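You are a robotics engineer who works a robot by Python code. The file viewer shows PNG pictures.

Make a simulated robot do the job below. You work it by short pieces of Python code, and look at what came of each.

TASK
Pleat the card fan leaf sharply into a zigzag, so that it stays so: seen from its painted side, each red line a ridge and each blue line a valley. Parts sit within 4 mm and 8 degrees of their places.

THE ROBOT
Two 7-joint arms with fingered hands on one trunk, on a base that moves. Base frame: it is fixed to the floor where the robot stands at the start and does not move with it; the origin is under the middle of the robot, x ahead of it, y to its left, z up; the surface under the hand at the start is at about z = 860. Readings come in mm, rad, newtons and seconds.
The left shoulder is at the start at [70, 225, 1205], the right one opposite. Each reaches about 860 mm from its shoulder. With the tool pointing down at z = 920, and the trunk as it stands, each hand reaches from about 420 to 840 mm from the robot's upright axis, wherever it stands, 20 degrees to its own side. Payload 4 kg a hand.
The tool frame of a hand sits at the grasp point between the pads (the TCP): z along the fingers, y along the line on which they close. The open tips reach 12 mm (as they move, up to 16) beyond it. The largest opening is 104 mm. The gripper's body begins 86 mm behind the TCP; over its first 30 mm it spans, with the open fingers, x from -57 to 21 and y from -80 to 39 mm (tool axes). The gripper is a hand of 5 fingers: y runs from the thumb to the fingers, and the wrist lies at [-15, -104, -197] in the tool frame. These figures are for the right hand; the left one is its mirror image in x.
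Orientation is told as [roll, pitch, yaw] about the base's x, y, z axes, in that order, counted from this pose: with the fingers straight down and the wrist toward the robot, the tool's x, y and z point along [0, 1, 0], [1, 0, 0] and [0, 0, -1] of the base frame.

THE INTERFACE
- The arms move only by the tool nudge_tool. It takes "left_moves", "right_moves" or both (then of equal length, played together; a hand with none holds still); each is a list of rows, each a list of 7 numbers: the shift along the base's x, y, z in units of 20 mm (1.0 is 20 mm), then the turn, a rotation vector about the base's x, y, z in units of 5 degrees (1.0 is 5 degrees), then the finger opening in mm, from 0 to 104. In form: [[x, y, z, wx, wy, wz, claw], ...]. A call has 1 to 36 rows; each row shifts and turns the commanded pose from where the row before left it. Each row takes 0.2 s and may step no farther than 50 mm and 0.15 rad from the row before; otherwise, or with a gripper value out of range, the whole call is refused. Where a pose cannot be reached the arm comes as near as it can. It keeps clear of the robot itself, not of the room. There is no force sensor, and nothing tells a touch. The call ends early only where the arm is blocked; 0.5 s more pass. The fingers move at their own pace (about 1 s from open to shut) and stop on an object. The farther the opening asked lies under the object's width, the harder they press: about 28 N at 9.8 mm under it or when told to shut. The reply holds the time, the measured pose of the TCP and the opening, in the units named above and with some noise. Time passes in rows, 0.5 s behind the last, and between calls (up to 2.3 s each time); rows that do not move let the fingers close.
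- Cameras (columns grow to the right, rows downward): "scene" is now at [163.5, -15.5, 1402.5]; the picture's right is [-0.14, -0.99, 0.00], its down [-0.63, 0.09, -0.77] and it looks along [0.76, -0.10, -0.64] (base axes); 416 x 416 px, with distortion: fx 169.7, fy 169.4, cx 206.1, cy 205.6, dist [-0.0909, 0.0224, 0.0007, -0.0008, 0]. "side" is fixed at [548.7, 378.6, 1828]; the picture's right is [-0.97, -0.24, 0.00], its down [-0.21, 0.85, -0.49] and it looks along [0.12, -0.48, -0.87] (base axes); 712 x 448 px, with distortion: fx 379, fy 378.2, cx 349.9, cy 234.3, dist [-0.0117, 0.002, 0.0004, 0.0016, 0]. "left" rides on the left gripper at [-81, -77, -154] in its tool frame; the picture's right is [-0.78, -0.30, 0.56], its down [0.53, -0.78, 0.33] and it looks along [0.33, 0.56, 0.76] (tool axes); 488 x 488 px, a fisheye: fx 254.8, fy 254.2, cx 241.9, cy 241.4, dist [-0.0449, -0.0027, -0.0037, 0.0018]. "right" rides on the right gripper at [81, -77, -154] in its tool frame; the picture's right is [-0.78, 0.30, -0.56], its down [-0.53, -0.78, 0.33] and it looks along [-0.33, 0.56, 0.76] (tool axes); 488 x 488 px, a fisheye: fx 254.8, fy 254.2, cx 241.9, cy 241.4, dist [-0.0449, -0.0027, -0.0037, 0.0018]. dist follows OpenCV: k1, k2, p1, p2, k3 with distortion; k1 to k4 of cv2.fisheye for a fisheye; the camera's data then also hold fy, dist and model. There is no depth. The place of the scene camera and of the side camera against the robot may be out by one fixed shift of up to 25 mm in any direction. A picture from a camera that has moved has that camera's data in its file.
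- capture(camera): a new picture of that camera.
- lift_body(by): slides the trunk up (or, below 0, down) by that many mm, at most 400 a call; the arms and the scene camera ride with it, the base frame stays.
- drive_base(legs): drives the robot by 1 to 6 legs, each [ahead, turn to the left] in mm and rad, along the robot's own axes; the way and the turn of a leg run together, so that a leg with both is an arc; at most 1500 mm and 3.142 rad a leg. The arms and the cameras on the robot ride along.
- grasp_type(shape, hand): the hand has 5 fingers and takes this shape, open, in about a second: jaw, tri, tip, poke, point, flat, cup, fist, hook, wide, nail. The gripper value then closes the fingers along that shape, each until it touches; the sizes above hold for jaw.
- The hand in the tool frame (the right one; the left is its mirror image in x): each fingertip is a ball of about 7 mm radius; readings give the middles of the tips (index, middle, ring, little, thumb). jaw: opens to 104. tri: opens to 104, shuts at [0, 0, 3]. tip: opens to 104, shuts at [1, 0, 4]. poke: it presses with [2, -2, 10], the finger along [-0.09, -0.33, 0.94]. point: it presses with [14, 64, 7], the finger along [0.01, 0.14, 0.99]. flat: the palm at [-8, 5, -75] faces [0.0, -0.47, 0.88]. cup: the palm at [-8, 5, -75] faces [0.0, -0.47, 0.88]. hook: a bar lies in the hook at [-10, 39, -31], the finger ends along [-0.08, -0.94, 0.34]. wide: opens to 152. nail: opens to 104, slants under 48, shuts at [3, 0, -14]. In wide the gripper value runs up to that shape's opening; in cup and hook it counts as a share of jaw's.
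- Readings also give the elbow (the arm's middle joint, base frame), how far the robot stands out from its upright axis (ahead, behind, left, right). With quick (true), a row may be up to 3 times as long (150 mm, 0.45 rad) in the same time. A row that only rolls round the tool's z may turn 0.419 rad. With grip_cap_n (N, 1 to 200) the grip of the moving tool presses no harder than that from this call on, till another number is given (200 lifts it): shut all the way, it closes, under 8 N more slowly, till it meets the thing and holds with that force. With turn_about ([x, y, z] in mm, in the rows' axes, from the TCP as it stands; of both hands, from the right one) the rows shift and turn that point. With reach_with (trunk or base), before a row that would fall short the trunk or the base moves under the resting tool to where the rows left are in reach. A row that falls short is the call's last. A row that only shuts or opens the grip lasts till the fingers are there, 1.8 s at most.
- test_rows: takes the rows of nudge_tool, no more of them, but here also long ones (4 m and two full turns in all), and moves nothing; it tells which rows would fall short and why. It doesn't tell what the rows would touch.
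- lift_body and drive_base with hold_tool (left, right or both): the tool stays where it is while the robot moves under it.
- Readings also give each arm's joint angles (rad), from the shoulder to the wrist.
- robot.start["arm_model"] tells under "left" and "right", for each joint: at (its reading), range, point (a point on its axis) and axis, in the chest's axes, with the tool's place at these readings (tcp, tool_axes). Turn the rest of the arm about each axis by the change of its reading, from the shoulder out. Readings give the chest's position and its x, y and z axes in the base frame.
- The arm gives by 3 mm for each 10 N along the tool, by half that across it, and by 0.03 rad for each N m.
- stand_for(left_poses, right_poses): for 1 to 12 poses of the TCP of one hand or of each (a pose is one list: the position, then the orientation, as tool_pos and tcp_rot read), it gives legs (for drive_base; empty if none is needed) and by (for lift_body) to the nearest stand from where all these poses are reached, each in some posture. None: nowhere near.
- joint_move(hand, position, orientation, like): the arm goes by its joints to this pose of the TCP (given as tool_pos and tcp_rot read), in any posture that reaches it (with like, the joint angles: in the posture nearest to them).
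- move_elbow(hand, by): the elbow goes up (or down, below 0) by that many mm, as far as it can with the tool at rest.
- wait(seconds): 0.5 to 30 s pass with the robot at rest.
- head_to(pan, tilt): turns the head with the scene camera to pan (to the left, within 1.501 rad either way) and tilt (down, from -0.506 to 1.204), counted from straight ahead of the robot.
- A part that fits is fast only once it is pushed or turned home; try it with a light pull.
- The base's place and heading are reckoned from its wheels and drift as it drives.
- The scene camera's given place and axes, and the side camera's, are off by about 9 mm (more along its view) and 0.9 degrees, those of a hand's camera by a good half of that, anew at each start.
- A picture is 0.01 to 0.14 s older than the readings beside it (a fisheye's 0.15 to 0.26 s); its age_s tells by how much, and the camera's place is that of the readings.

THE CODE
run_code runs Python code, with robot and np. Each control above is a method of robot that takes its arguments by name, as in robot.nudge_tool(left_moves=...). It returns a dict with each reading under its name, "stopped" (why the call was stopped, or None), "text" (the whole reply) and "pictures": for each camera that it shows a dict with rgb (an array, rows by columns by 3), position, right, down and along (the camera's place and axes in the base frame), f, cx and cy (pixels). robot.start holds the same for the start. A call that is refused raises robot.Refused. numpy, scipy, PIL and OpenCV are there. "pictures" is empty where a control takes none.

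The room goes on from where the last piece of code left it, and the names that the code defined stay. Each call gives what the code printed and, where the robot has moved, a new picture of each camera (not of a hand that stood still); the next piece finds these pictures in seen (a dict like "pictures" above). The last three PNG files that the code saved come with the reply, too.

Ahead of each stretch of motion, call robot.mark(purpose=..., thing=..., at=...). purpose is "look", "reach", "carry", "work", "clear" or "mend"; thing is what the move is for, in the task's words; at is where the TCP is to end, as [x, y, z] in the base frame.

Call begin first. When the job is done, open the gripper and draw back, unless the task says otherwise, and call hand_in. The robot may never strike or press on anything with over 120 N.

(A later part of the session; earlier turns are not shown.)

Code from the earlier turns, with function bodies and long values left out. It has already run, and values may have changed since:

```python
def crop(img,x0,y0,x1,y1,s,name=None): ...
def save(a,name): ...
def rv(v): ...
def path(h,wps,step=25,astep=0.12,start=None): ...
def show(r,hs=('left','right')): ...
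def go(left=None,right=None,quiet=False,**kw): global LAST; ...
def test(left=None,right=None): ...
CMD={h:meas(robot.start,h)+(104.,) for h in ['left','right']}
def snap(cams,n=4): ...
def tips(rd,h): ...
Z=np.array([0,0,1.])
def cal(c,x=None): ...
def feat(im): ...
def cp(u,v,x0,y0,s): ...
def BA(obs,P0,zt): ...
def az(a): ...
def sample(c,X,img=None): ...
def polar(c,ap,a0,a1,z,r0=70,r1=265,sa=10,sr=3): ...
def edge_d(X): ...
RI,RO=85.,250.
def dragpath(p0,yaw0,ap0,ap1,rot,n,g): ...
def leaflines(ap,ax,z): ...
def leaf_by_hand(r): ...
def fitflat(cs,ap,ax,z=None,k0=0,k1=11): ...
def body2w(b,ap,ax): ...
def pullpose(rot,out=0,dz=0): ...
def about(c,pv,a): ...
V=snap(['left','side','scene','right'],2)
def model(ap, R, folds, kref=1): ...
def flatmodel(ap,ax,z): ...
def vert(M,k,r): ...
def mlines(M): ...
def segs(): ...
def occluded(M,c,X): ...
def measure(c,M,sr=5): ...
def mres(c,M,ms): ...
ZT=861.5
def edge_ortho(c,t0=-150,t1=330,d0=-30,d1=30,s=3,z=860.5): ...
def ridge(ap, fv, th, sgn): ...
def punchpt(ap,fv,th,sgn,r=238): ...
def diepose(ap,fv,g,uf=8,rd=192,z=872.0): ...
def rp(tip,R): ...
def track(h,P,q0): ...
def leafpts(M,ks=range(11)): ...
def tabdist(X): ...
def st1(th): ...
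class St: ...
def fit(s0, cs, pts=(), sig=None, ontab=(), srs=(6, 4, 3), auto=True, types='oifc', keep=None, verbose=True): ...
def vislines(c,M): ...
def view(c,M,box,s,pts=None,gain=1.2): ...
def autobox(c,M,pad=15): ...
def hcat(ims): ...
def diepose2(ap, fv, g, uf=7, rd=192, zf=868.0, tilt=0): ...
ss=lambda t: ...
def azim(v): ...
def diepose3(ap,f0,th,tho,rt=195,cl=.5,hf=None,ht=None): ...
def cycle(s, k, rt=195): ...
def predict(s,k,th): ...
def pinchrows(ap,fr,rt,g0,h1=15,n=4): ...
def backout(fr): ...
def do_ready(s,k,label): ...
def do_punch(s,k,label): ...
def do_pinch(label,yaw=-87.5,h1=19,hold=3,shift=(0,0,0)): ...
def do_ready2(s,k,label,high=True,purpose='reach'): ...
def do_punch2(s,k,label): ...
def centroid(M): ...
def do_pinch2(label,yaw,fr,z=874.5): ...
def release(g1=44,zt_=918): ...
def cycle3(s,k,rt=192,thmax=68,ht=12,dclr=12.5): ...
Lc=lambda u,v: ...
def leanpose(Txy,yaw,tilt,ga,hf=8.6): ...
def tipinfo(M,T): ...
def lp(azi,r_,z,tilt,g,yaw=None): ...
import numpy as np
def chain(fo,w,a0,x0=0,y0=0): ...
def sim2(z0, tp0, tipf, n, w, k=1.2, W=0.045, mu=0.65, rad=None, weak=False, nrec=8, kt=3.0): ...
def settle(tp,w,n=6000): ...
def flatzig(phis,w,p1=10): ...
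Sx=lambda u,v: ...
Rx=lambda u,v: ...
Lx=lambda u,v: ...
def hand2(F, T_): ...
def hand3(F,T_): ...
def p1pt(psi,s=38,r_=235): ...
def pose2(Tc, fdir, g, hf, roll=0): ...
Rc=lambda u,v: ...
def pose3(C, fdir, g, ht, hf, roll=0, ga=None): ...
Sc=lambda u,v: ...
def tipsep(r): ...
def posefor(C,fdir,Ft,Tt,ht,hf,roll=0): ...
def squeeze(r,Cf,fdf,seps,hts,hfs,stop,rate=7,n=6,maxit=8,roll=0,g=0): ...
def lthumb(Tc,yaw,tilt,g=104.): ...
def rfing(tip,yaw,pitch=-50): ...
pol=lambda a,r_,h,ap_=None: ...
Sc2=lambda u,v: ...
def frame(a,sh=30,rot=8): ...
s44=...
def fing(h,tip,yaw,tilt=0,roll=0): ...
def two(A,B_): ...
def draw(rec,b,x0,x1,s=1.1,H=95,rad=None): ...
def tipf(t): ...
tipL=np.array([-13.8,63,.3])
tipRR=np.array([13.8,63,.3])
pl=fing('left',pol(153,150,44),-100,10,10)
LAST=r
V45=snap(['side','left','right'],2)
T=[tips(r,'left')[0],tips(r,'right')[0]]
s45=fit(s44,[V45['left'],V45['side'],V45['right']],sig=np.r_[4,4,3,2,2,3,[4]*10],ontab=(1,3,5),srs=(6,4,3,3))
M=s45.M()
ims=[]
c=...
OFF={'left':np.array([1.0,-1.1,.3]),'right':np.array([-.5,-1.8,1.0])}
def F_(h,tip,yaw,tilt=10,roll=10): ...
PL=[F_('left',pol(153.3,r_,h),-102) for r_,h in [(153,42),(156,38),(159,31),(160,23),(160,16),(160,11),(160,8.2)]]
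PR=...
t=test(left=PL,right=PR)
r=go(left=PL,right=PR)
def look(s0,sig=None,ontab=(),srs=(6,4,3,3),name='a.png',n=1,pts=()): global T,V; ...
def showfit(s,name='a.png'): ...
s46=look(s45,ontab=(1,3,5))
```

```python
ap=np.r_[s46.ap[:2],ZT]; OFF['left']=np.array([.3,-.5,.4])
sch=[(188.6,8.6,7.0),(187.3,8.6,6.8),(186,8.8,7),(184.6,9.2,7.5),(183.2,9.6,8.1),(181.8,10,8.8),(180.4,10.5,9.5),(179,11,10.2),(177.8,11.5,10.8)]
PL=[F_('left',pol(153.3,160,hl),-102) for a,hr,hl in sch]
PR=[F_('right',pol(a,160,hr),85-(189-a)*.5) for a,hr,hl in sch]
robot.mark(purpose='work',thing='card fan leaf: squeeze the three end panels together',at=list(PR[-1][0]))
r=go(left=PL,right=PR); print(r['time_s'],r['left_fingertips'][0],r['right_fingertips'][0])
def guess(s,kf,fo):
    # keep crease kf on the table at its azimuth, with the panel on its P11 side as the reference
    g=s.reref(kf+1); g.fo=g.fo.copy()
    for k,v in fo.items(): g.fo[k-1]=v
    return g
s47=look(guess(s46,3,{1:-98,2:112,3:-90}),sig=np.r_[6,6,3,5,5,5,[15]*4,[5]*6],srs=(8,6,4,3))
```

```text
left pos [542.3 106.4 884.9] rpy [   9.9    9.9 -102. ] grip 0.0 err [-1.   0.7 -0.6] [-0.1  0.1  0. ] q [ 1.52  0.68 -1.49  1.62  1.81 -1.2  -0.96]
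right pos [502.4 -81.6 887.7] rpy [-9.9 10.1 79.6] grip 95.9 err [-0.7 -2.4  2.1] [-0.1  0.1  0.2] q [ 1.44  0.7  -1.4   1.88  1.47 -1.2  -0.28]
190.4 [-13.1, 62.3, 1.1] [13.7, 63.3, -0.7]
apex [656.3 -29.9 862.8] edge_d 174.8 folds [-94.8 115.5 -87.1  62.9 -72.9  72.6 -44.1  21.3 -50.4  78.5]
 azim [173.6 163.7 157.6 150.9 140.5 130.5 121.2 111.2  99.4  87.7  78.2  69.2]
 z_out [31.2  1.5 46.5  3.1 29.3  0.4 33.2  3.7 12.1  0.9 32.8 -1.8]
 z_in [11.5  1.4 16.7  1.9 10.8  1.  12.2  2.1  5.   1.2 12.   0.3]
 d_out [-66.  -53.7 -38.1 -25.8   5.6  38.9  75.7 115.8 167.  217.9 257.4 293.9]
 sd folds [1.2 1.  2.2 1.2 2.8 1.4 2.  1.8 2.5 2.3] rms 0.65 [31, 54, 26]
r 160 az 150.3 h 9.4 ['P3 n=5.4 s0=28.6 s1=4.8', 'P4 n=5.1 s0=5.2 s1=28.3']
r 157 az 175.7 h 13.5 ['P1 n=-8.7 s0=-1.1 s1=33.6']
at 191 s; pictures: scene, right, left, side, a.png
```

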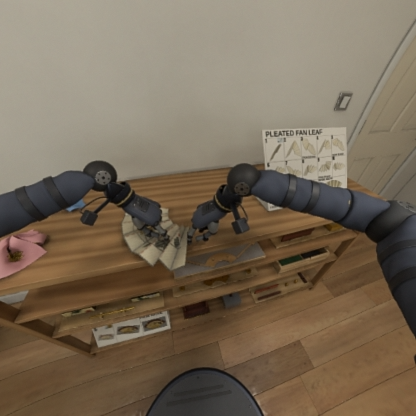

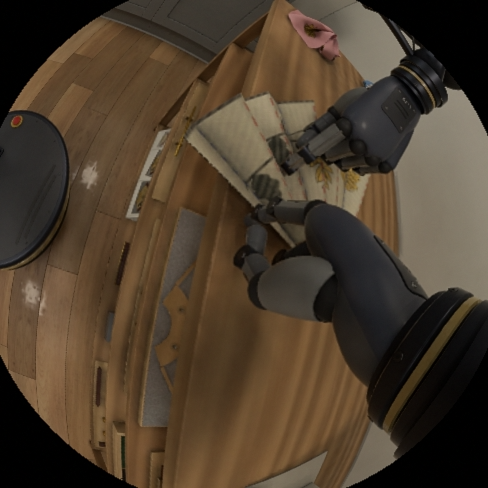

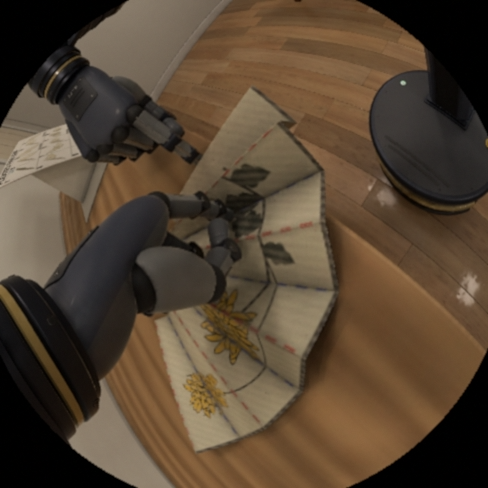

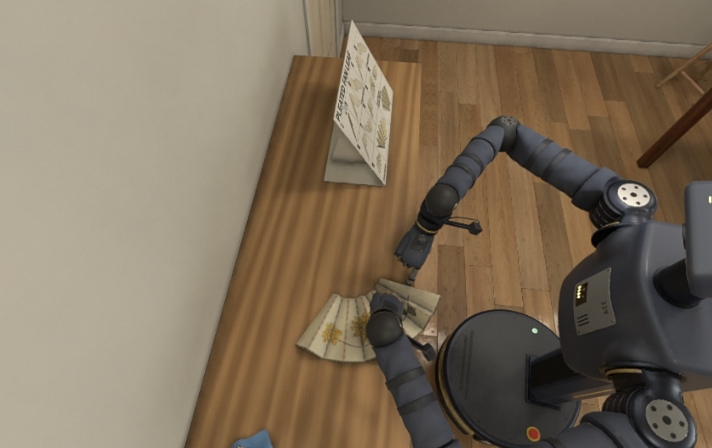

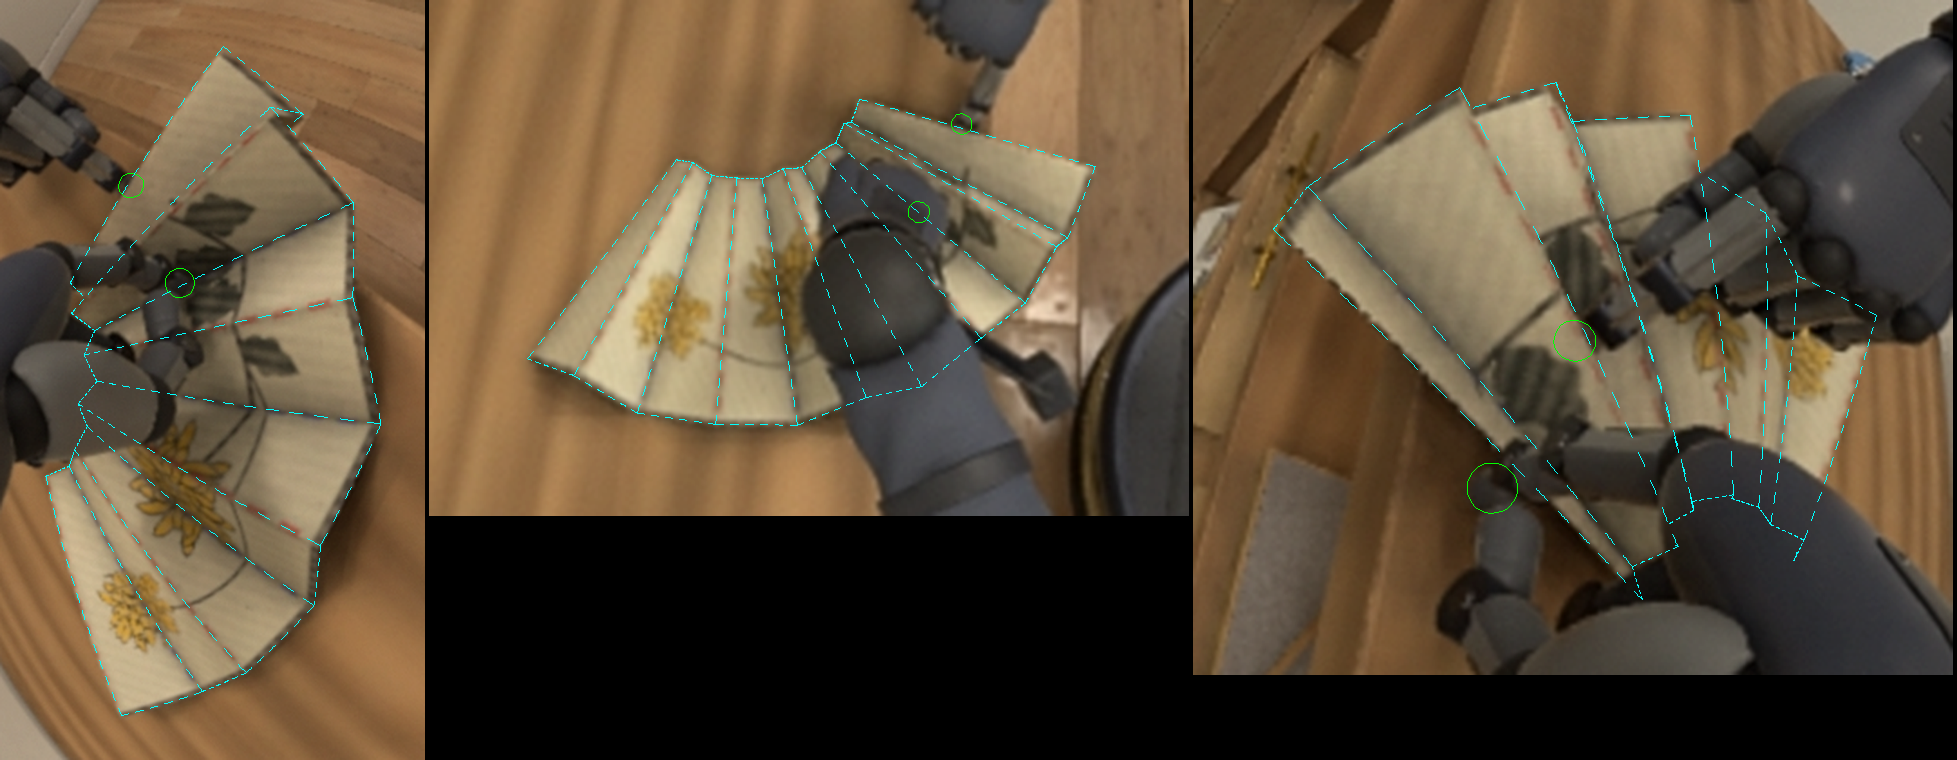

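```python
ap=np.r_[s47.ap[:2],ZT]
cl=CMD['left'][0]+CMD['left'][1]@tipL+OFF['left']; cr_=CMD['right'][0]+CMD['right'][1]@tipRR+OFF['right']
aL=azim(cl-ap)%360; aR=azim(cr_-ap)%360; print(aL,aR,np.linalg.norm((cl-ap)[:2]),np.linalg.norm((cr_-ap)[:2]))
seps=[63,58,53,48,43,38,33,28,23,19,15,12,9]; PL=[];PR=[]
for i,sp in enumerate(seps):
    a=aL+np.degrees(sp/160); hr=np.interp(sp,[9,20,30,42,68],[14.5,15.5,17.5,17,11.5]); hl=np.interp(sp,[9,30,50,68],[15.5,15,13,11])
    PL.append(F_('left',pol(aL,160,hl),-102-(i+1)*.4)); PR.append(F_('right',pol(a,157.5+2.5*(i+1)/13,hr),79.4-(i+1)*.55))
t=test(left=PL,right=PR); assert t.startswith('every'),t
robot.mark(purpose='work',thing='card fan leaf: press the three end panels flat together',at=list(PR[-1][0]))
r=go(left=PL,right=PR); print(r['time_s'],r['left_fingertips'][0],r['right_fingertips'][0],np.linalg.norm(tips(r,'left')[0]-tips(r,'right')[0]))
g=s47.reref(4); g.fo=g.fo.copy(); g.fo[:3]=[-170,170,-110]
s48=look(g,sig=np.r_[6,6,3,5,5,5,[10,10,20,15],[5]*6],srs=(8,6,4,3))
```

```text
150.76971192170313 175.62737181741713 159.02679998100385 156.1741952628822
left pos [548.2 105.4 890.2] rpy [  10.     9.9 -107.1] grip 96.1 err [0.7 1.8 0. ] [-0.1  0.   0.1] q [ 1.52  0.65 -1.47  1.56  1.84 -1.25 -1.08]
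right pos [507.1 -24.3 891.5] rpy [-10.2   9.7  72.5] grip 95.9 err [-0.  -3.6  2.9] [ 0.2 -0.3  0.3] q [ 1.47  0.53 -1.43  1.83  1.35 -1.21 -0.02]
194.0 [-13.3, 58.3, 0.5] [14.2, 56.6, 3.1] 24.214954753141793
apex [655.7 -19.9 861.9] edge_d 175.5 folds [-178.   168.7  -92.3   64.3  -80.    73.7  -44.2   21.9  -50.4   78.4]
 azim [158.3 155.2 157.9 153.  142.1 132.9 123.6 113.7 101.9  90.2  80.6  71.7]
 z_out [58.   7.9 58.5 11.1 33.5  0.1 33.5  3.8 12.   0.  31.3 -3.8]
 z_in [20.   3.  20.2  4.1 11.7  0.3 11.7  1.6  4.4  0.3 10.9 -1. ]
 d_out [-36.7 -35.6 -35.7 -30.1   1.8  31.1  66.8 106.  156.9 207.7 248.2 284.8]
 sd folds [6.8 6.3 1.9 1.2 1.7 1.4 2.  2.5 2.5 2.3] rms 0.62 [24, 36, 24]
r 157 az 151.4 h 16.0 ['P1 n=12.9 s0=24.7 s1=7.9', 'P2 n=-12.6 s0=8.3 s1=24.2', 'P3 n=7.6 s0=26.3 s1=6.4', 'P4 n=6.0 s0=7.9 s1=24.8']
r 155 az 160.3 h 14.9 ['P1 n=-10.6 s0=19.2 s1=13.0', 'P2 n=11.1 s0=12.6 s1=19.6', 'P3 n=-14.7 s0=17.1 s1=15.1']
at 194 s; pictures: scene, right, left, side, a.png
```

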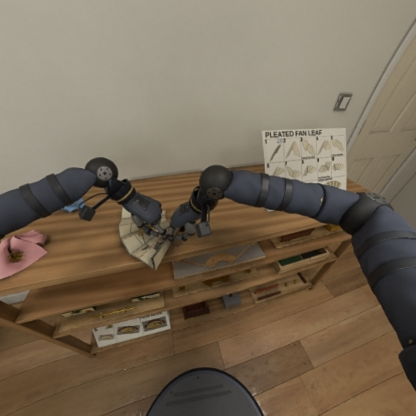

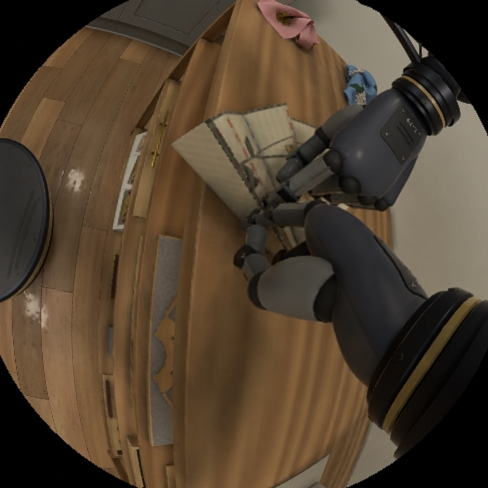

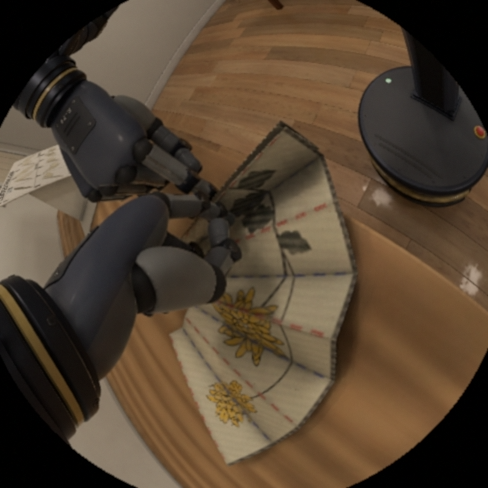

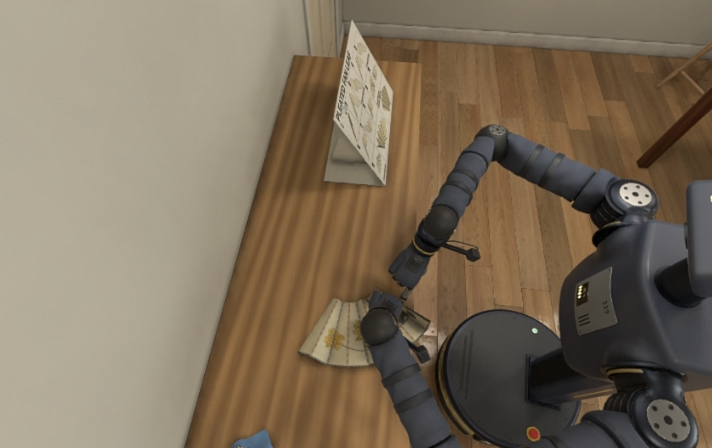

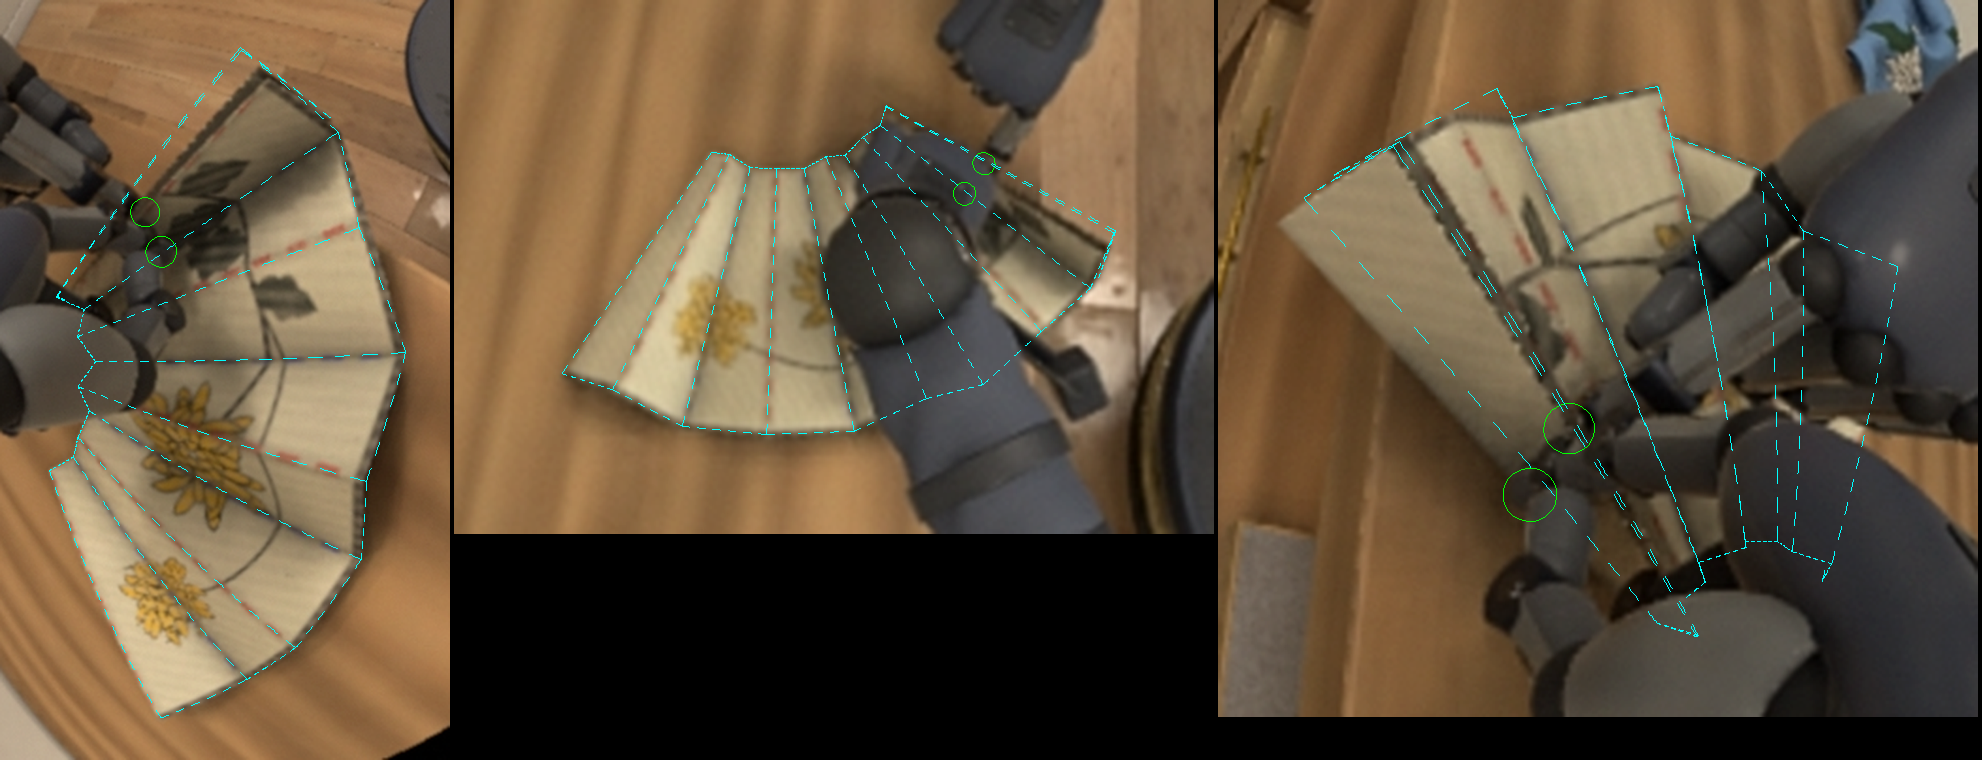

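```python
save(hcat([crop(V['left']['rgb'],170,100,370,300,4.5),crop(V['right']['rgb'],160,85,330,255,5.3)])*1.35,'a.png'); save(hcat([crop(V['side']['rgb'],370,270,450,360,9),crop(seen['scene']['rgb'],120,200,200,280,9)])*1.3,'b.png')
```

```text
at 194 s; pictures: a.png, b.png
```

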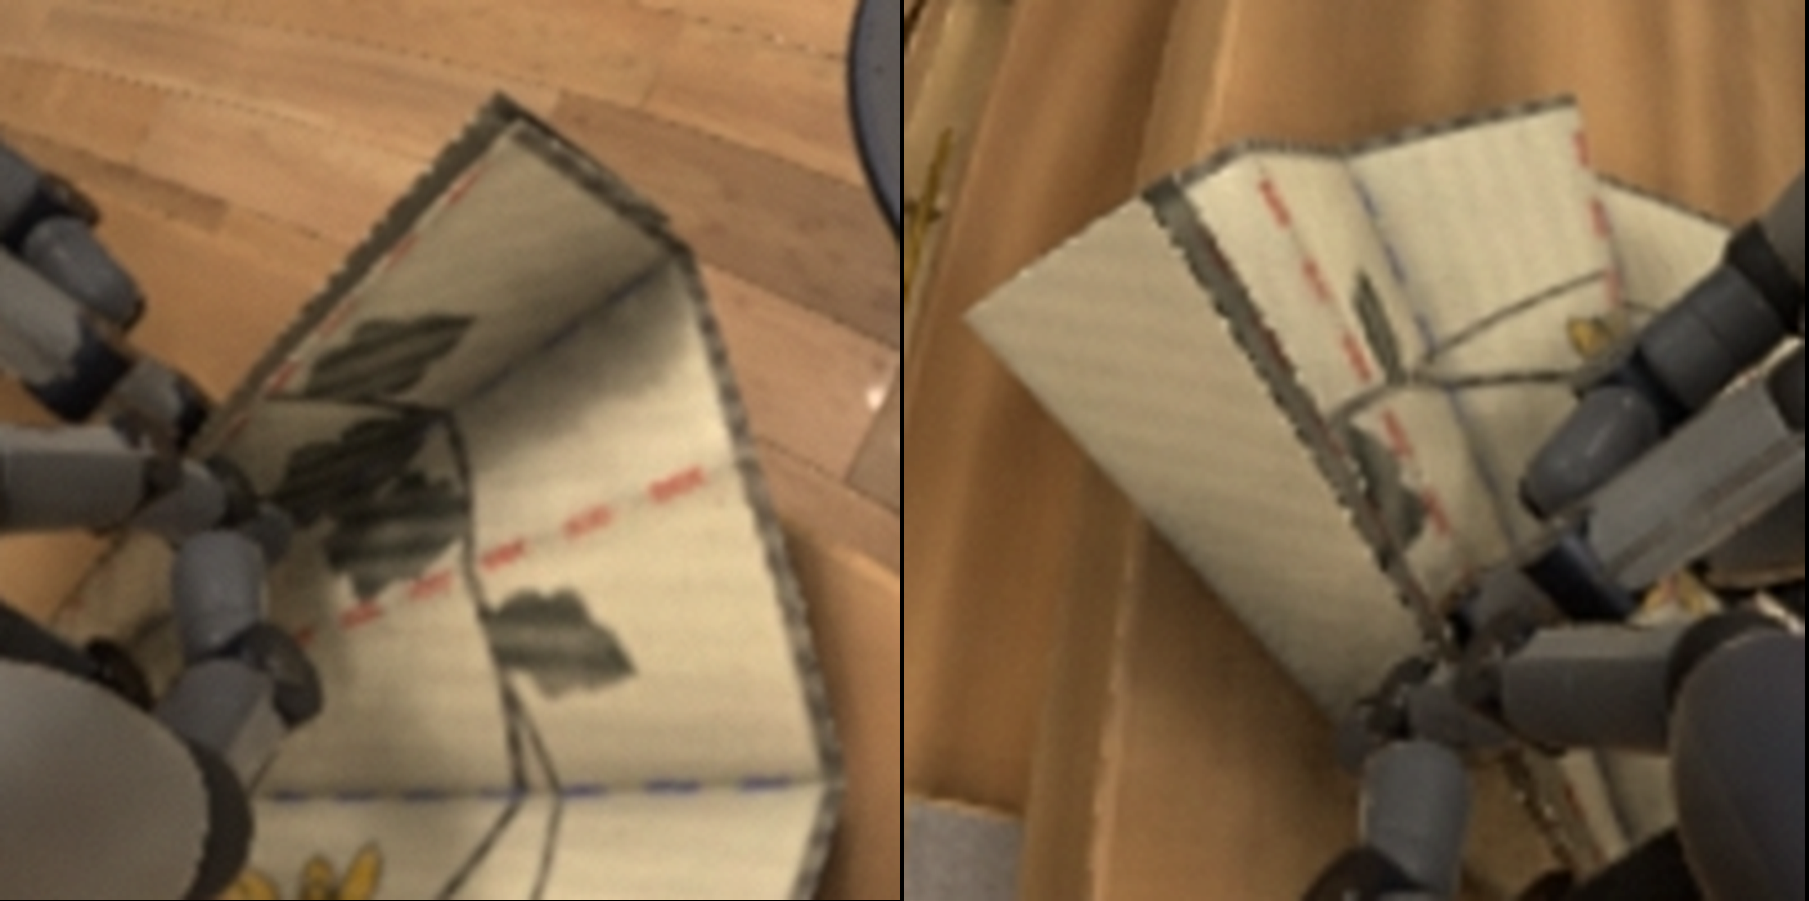

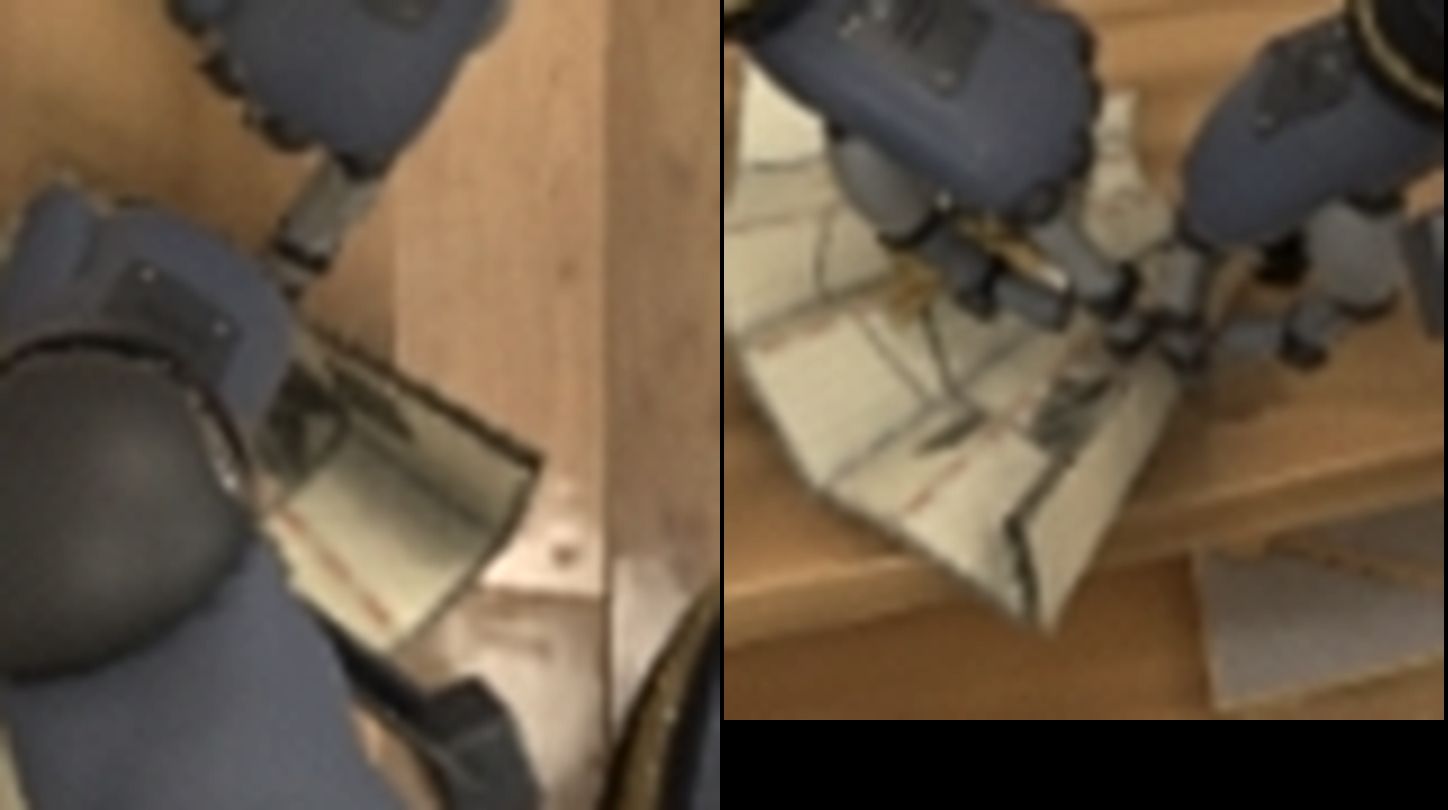

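```python
La=lambda u,v:cp(u,v,170,100,4.5); Ra=lambda u,v:cp(u-904,v,160,85,5.3); Sa=lambda u,v:cp(u,v,370,270,9)
pts=[(0,0,RO,La(498,92)),(0,2,RO,La(520,118)),(0,3,RO,La(692,253)),(0,4,RO,La(755,458)),(0,5,RO,La(843,785)),(0,1,RO,La(668,216)),
(2,1,RO,Ra(964,316)),(2,0,RO,Ra(1143,190)),(2,2,RO,Ra(1174,170)),(2,4,RO,Ra(1250,143)),(2,5,RO,Ra(1340,150)),(2,6,RO,Ra(1575,94)),(1,0,RO,Sa(545,460))]
g=s47.reref(4); g.fo=g.fo.copy(); g.fo[:3]=[-168,168,-100]
s48=fit(g,[V['left'],V['side'],V['right']],pts=pts,sig=np.r_[10,10,3,8,8,8,[30,30,30,15],[5]*6],srs=(3,3),keep=lambda i,m:m[0][0]>=3); showfit(s48)
```

```text
apex [656.5 -19.7 861.4] edge_d 176.3 folds [-172.6  170.9 -110.5   47.6  -67.7   77.2  -45.2   21.2  -49.4   78.3]
 azim [156.9 156.5 155.4 154.6 143.6 132.7 123.9 114.1 102.2  90.5  80.9  71.9]
 z_out [50.7 -1.2 50.5 -1.4 19.6 -2.1 33.5  3.5 12.3  1.4 32.8 -2.2]
 z_in [17.2 -0.5 17.1 -0.5  6.6 -0.8 11.3  1.1  4.1  0.4 11.1 -0.8]
 d_out [-34.2 -37.8 -30.8 -33.5  -3.1  32.5  66.5 105.5 156.2 207.3 247.7 284.6]
 sd folds [0.5 0.5 0.7 1.  1.3 1.4 2.6 3.4 2.7 2.4] rms 0.67 [23, 37, 13]
 pt res [0.4 0.3 0.9 0.5 1.  0.  0.2 0.2 0.5 1.3 0.4 0.4 0.6]
r 157 az 151.6 h 16.0 ['P1 n=14.1 s0=16.4 s1=16.3', 'P2 n=-11.9 s0=18.0 s1=14.8', 'P3 n=9.4 s0=16.5 s1=16.3', 'P4 n=12.0 s0=14.5 s1=18.3']
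r 155 az 160.5 h 14.9 ['P1 n=-10.1 s0=16.4 s1=16.1', 'P2 n=12.1 s0=14.6 s1=17.8', 'P3 n=-14.7 s0=15.6 s1=16.7']
at 194 s; pictures: a.png
```

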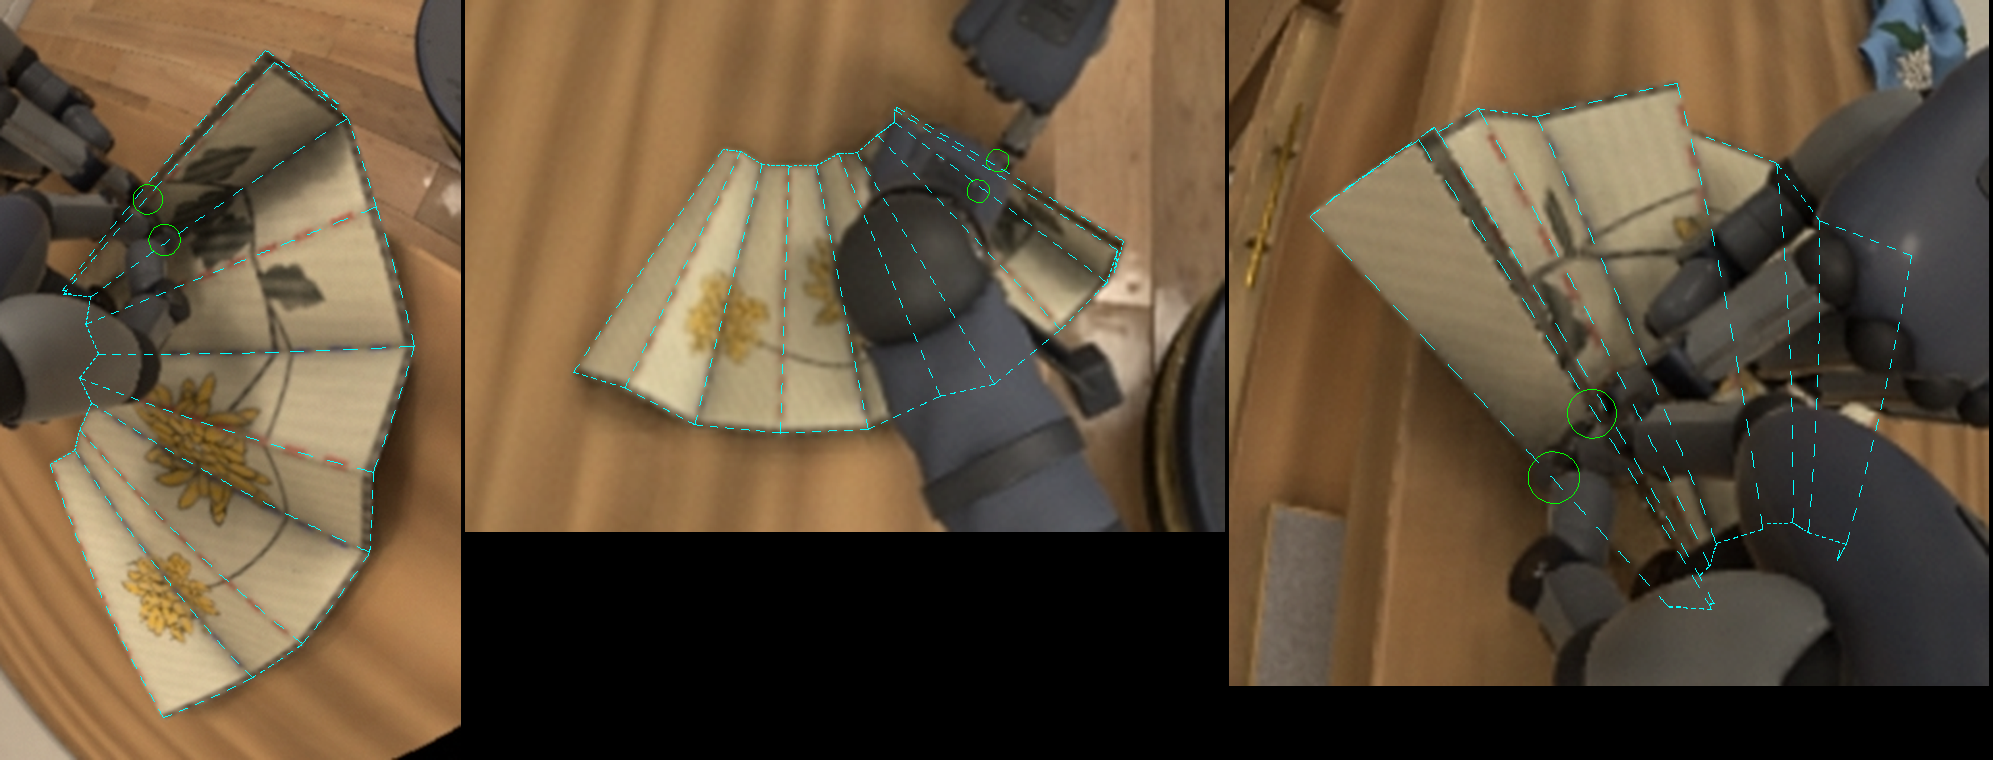

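```python
def pairpose(C,beta,sep,hl,hr,tilt,yawm=0,roll=10):
    # C: horizontal middle between the tips; beta: azimuth of the stack; the left tip is on the clockwise side
    t=az(beta+90); C=np.r_[C[:2],ZT]
    return F_('left',C-t*sep/2+Z*hl,beta-270+yawm,tilt,roll),F_('right',C+t*sep/2+Z*hr,beta-90+yawm,tilt,roll)
def cmdtip(h): return CMD[h][0]+CMD[h][1]@(tipL if h=='left' else tipRR)+OFF[h]
C0=(cmdtip('left')+cmdtip('right'))/2; print(np.round(C0,1),azim(cmdtip('right')-cmdtip('left'))%360-90)
C1=np.array([570,6,0.]); PL=[];PR=[]
for tilt,sep,h in [(7,8,15.5),(4,7,16.5),(1,6,18)]:
    a,b=pairpose(C0,154,sep,h+.5,h-.5,tilt,9); PL.append(a);PR.append(b)
n=14
for i in range(1,n+1):
    s_=i/n; e=s_*s_*(3-2*s_); e=.5*e+.5*s_
    a,b=pairpose(C0+(np.r_[C1[:2],C0[2]]-C0)*e,154+37*e,6,20.5,19.5,1,9-13*e); PL.append(a);PR.append(b)
t=test(left=PL,right=PR); assert t.startswith('every'),t
robot.mark(purpose='carry',thing='card fan leaf: onto the sideboard, held by the pressed pleats',at=list(PR[-1][0]))
r=go(left=PL,right=PR); print(r['time_s'],r['left_fingertips'][0],r['right_fingertips'][0],np.linalg.norm(tips(r,'left')[0]-tips(r,'right')[0]))
def moved(s,C0,C1,dpsi,dz=0):
    Rz=rv([0,0,np.radians(dpsi)]); a=np.r_[C1[:2],0]+Rz@np.r_[(s.ap-C0)[:2],0]; return St(np.r_[a[:2],s.ap[2]+dz],Rz@s.R,s.fo,s.kref)
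V=snap(['left','side','right'],1); T=[tips(r,'left')[0],tips(r,'right')[0]]
g=moved(s48,C0,C1,33); g.C=[cal(V[n]) for n in ['left','side','right']]; showfit(g)
```

```text
[514.6  44.3 876.5] 152.3811557205089
left pos [575.7  79.4 884. ] rpy [ 10.    1.4 -82.7] grip 0.0 err [ 0.8  5.8 -1.4] [0.4 0.1 0.3] q [ 1.5   0.66 -1.51  1.59  1.72 -0.98 -0.63]
right pos [593.  -64.1 884. ] rpy [-9.6  1.5 97.2] grip 95.9 err [ 0.8 -8.1  0.2] [-0.6  0.3  0.2] q [ 1.38  0.53 -1.29  1.38  1.77 -1.21 -0.99]
198.2 [-13.9, 63.2, 0.3] [14.8, 62.2, -0.7] 19.400999334742252
r 155 az 185.4 h 18.3 ['P1 n=11.7 s0=13.7 s1=18.7', 'P2 n=-9.2 s0=20.1 s1=12.4', 'P3 n=7.1 s0=13.7 s1=18.8', 'P4 n=15.1 s0=13.2 s1=19.1']
r 158 az 192.5 h 19.0 ['P1 n=-7.5 s0=12.9 s1=20.1', 'P2 n=10.0 s0=19.0 s1=14.0', 'P3 n=-12.1 s0=12.3 s1=20.7']
at 198 s; pictures: scene, right, left, side, a.png
```

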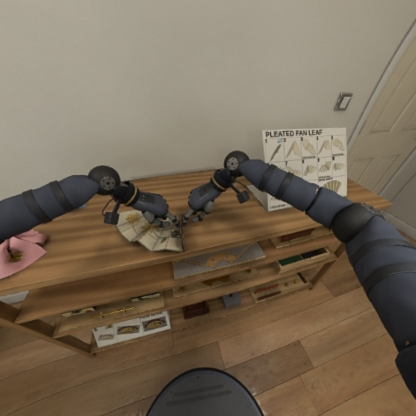

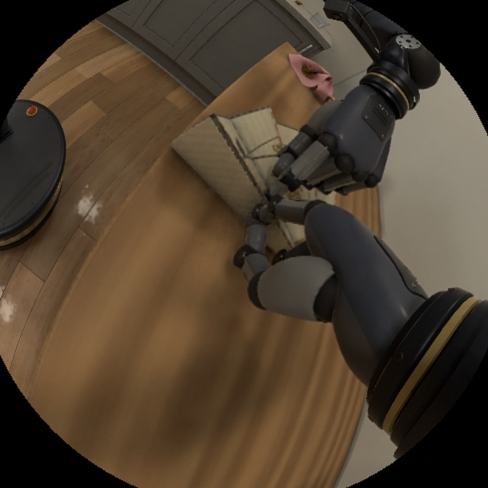

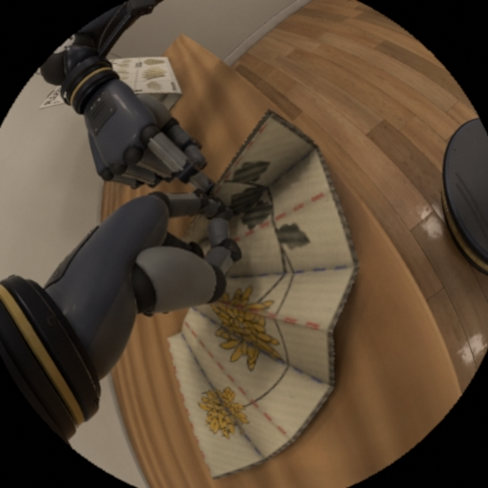

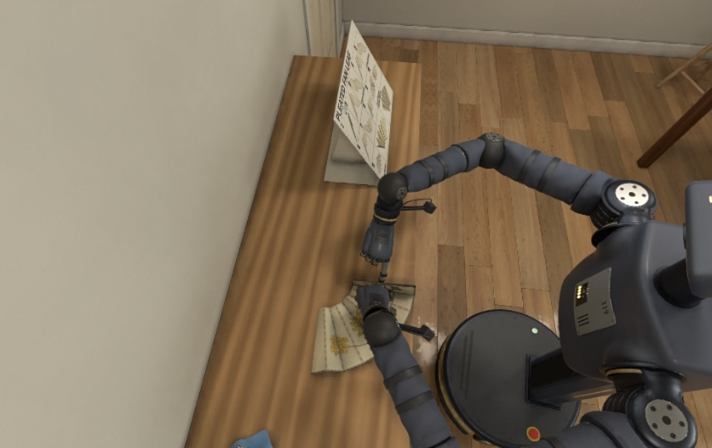

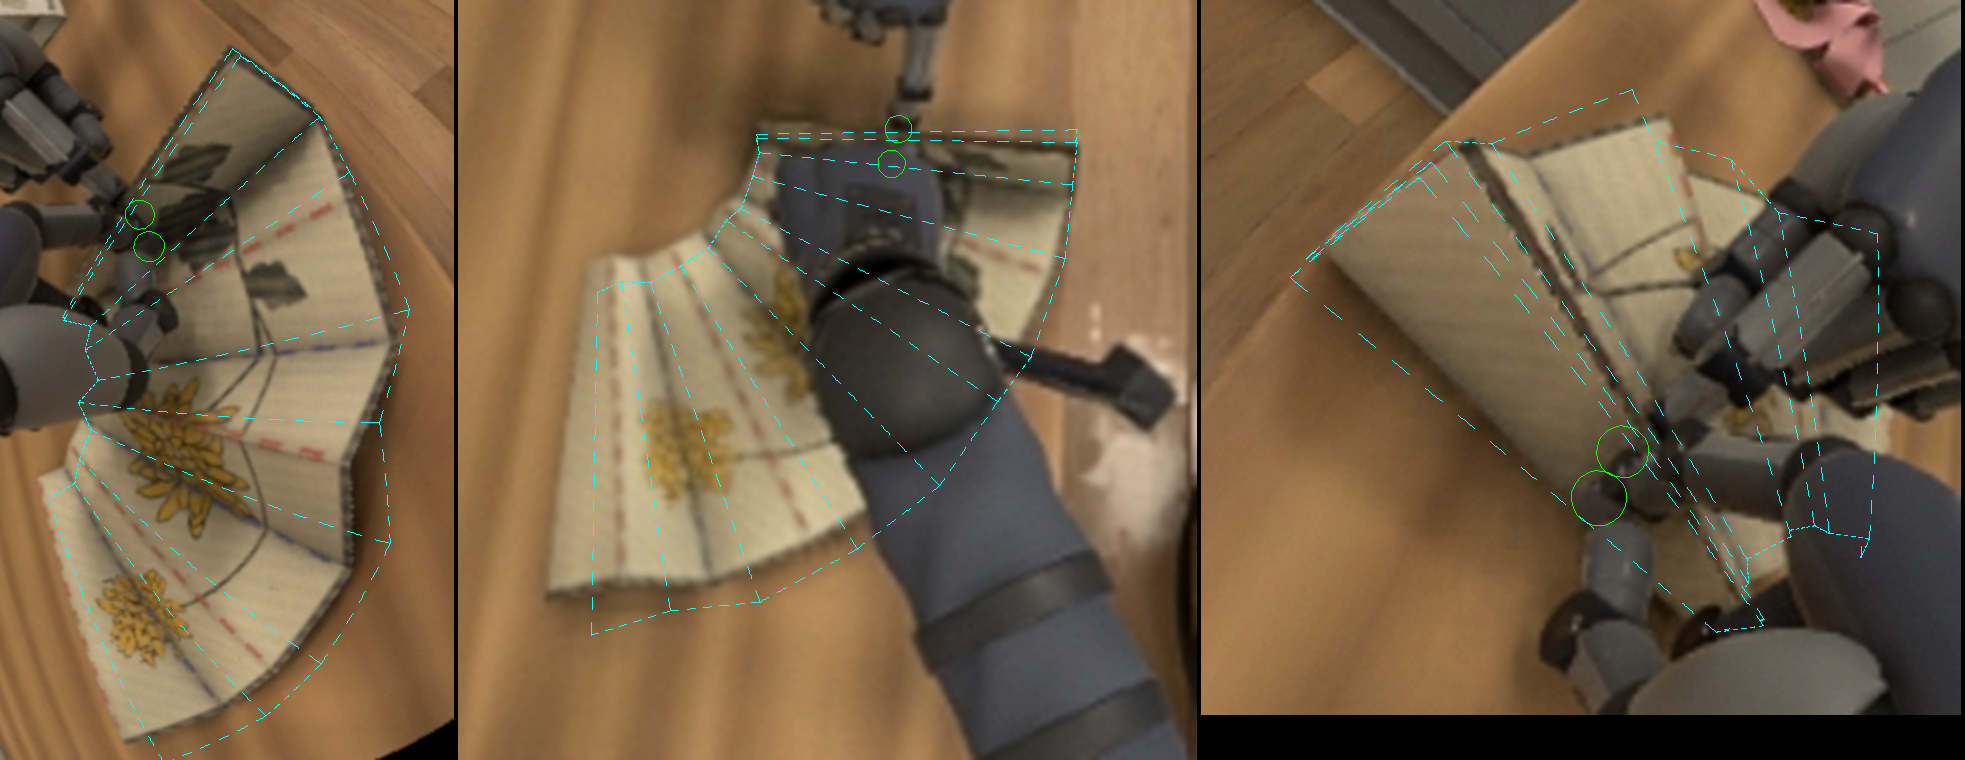

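```python
g=moved(s48,C0,C1,27.5)
s49=fit(g,[V['left'],V['side'],V['right']],sig=np.r_[10,10,3,3,3,8,[2,2,12,12],[5]*6],srs=(8,6,4,3),keep=lambda i,m:m[0][0]>=3); showfit(s49,'b.png')
ap=np.r_[s49.ap[:2],ZT]; b0=azim(np.r_[C1[:2],ZT]-ap)%360; r0=np.linalg.norm((np.r_[C1[:2],ZT]-ap)[:2]); print(b0,r0)
PL=[];PR=[]
for sep,h in [(12,19.5),(18,18.5),(23,18)]:
    a,b=pairpose(C1,190,sep,h+.5,h-.5,2,-3); PL.append(a);PR.append(b)
aL=b0-np.degrees(11.5/r0)
for sep,hl,hr,dl,tilt in [(30,18,18,0,3),(38,18,18.5,0,4),(47,18,19,0,5),(57,19,20,0,6),(67,21,21,0,7),(76,25,24,0,8),(80,33,32,-1,9),(76,42,43,-5,10),(66,44,47,-11,10),(56,44,47,-17,10)]:
    PL.append(F_('left',pol(aL+dl,r0,hl),-83+dl*.7,tilt)); PR.append(F_('right',pol(aL+np.degrees(sep/r0),r0,hr),97+(sep-23)*.1,tilt))
t=test(left=PL,right=PR); assert t.startswith('every'),t
robot.mark(purpose='clear',thing='card fan leaf: let go of the three end panels',at=list(PR[-1][0]))
r=go(left=PL,right=PR); print(r['time_s'])
g=s49.reref(5); g.fo=g.fo.copy(); g.fo[:4]=[-105,105,-66,66]
V=snap(['left','side','right'],2); T=[tips(r,'left')[0],tips(r,'right')[0]]
g.C=[cal(V[n]) for n in ['left','side','right']]; showfit(g)
```

```text
apex [724.5  13.8 862.7] edge_d 248.2 folds [-172.6  170.9 -110.5   43.6  -66.8   75.5  -44.6   20.4  -48.7   78.7]
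 azim [-176.7 -176.1 -178.3 -177.9  170.7  159.8  150.7  140.9  129.1  117.3  107.6   98.9]
 z_out [58.3  6.6 57.5  5.7 22.3 -0.4 33.7  3.4 11.3  0.4 31.4 -4.2]
 z_in [20.6  3.  20.3  2.7  8.3  0.6 12.2  1.9  4.6  0.9 11.4 -0.7]
 d_out [  5.5  -1.3   5.9  -0.6   9.9  27.   49.9  76.7 117.8 163.8 204.9 242.7]
 sd folds [ 2.   2.  12.   2.6  2.7  1.4  2.6  2.5  2.3  2.1] rms 0.58 [26, 37, 14]
r 155 az 179.5 h 18.3 ['P1 n=11.0 s0=18.0 s1=14.4', 'P2 n=-9.1 s0=15.7 s1=16.7', 'P3 n=6.3 s0=17.9 s1=14.5', 'P4 n=11.4 s0=11.0 s1=21.4']
r 156 az 186.7 h 19.0 ['P1 n=-8.3 s0=18.5 s1=14.1', 'P2 n=10.1 s0=12.9 s1=19.6', 'P3 n=-13.1 s0=17.8 s1=14.7']
182.9016204373293 154.7278930356768
left pos [597.3 123.3 916.4] rpy [ 10.    9.9 -94.9] grip 0.0 err [ 1.2  0.  -2.3] [-0.1 -0.  -0. ] q [ 1.59  0.61 -1.48  1.4   1.85 -1.25 -0.97]
right pos [603.4 -94.7 923.8] rpy [-10.1  10.3 100.5] grip 95.9 err [ 0.  -0.8  2.7] [-0.2 -0.2  0.2] q [ 1.51  0.51 -1.34  1.32  1.77 -1.37 -1.04]
201.3
r 159 az 161.4 h 41.4 []
r 160 az 199.1 h 48.9 []
at 201 s; pictures: scene, right, left, side, b.png, a.png
```

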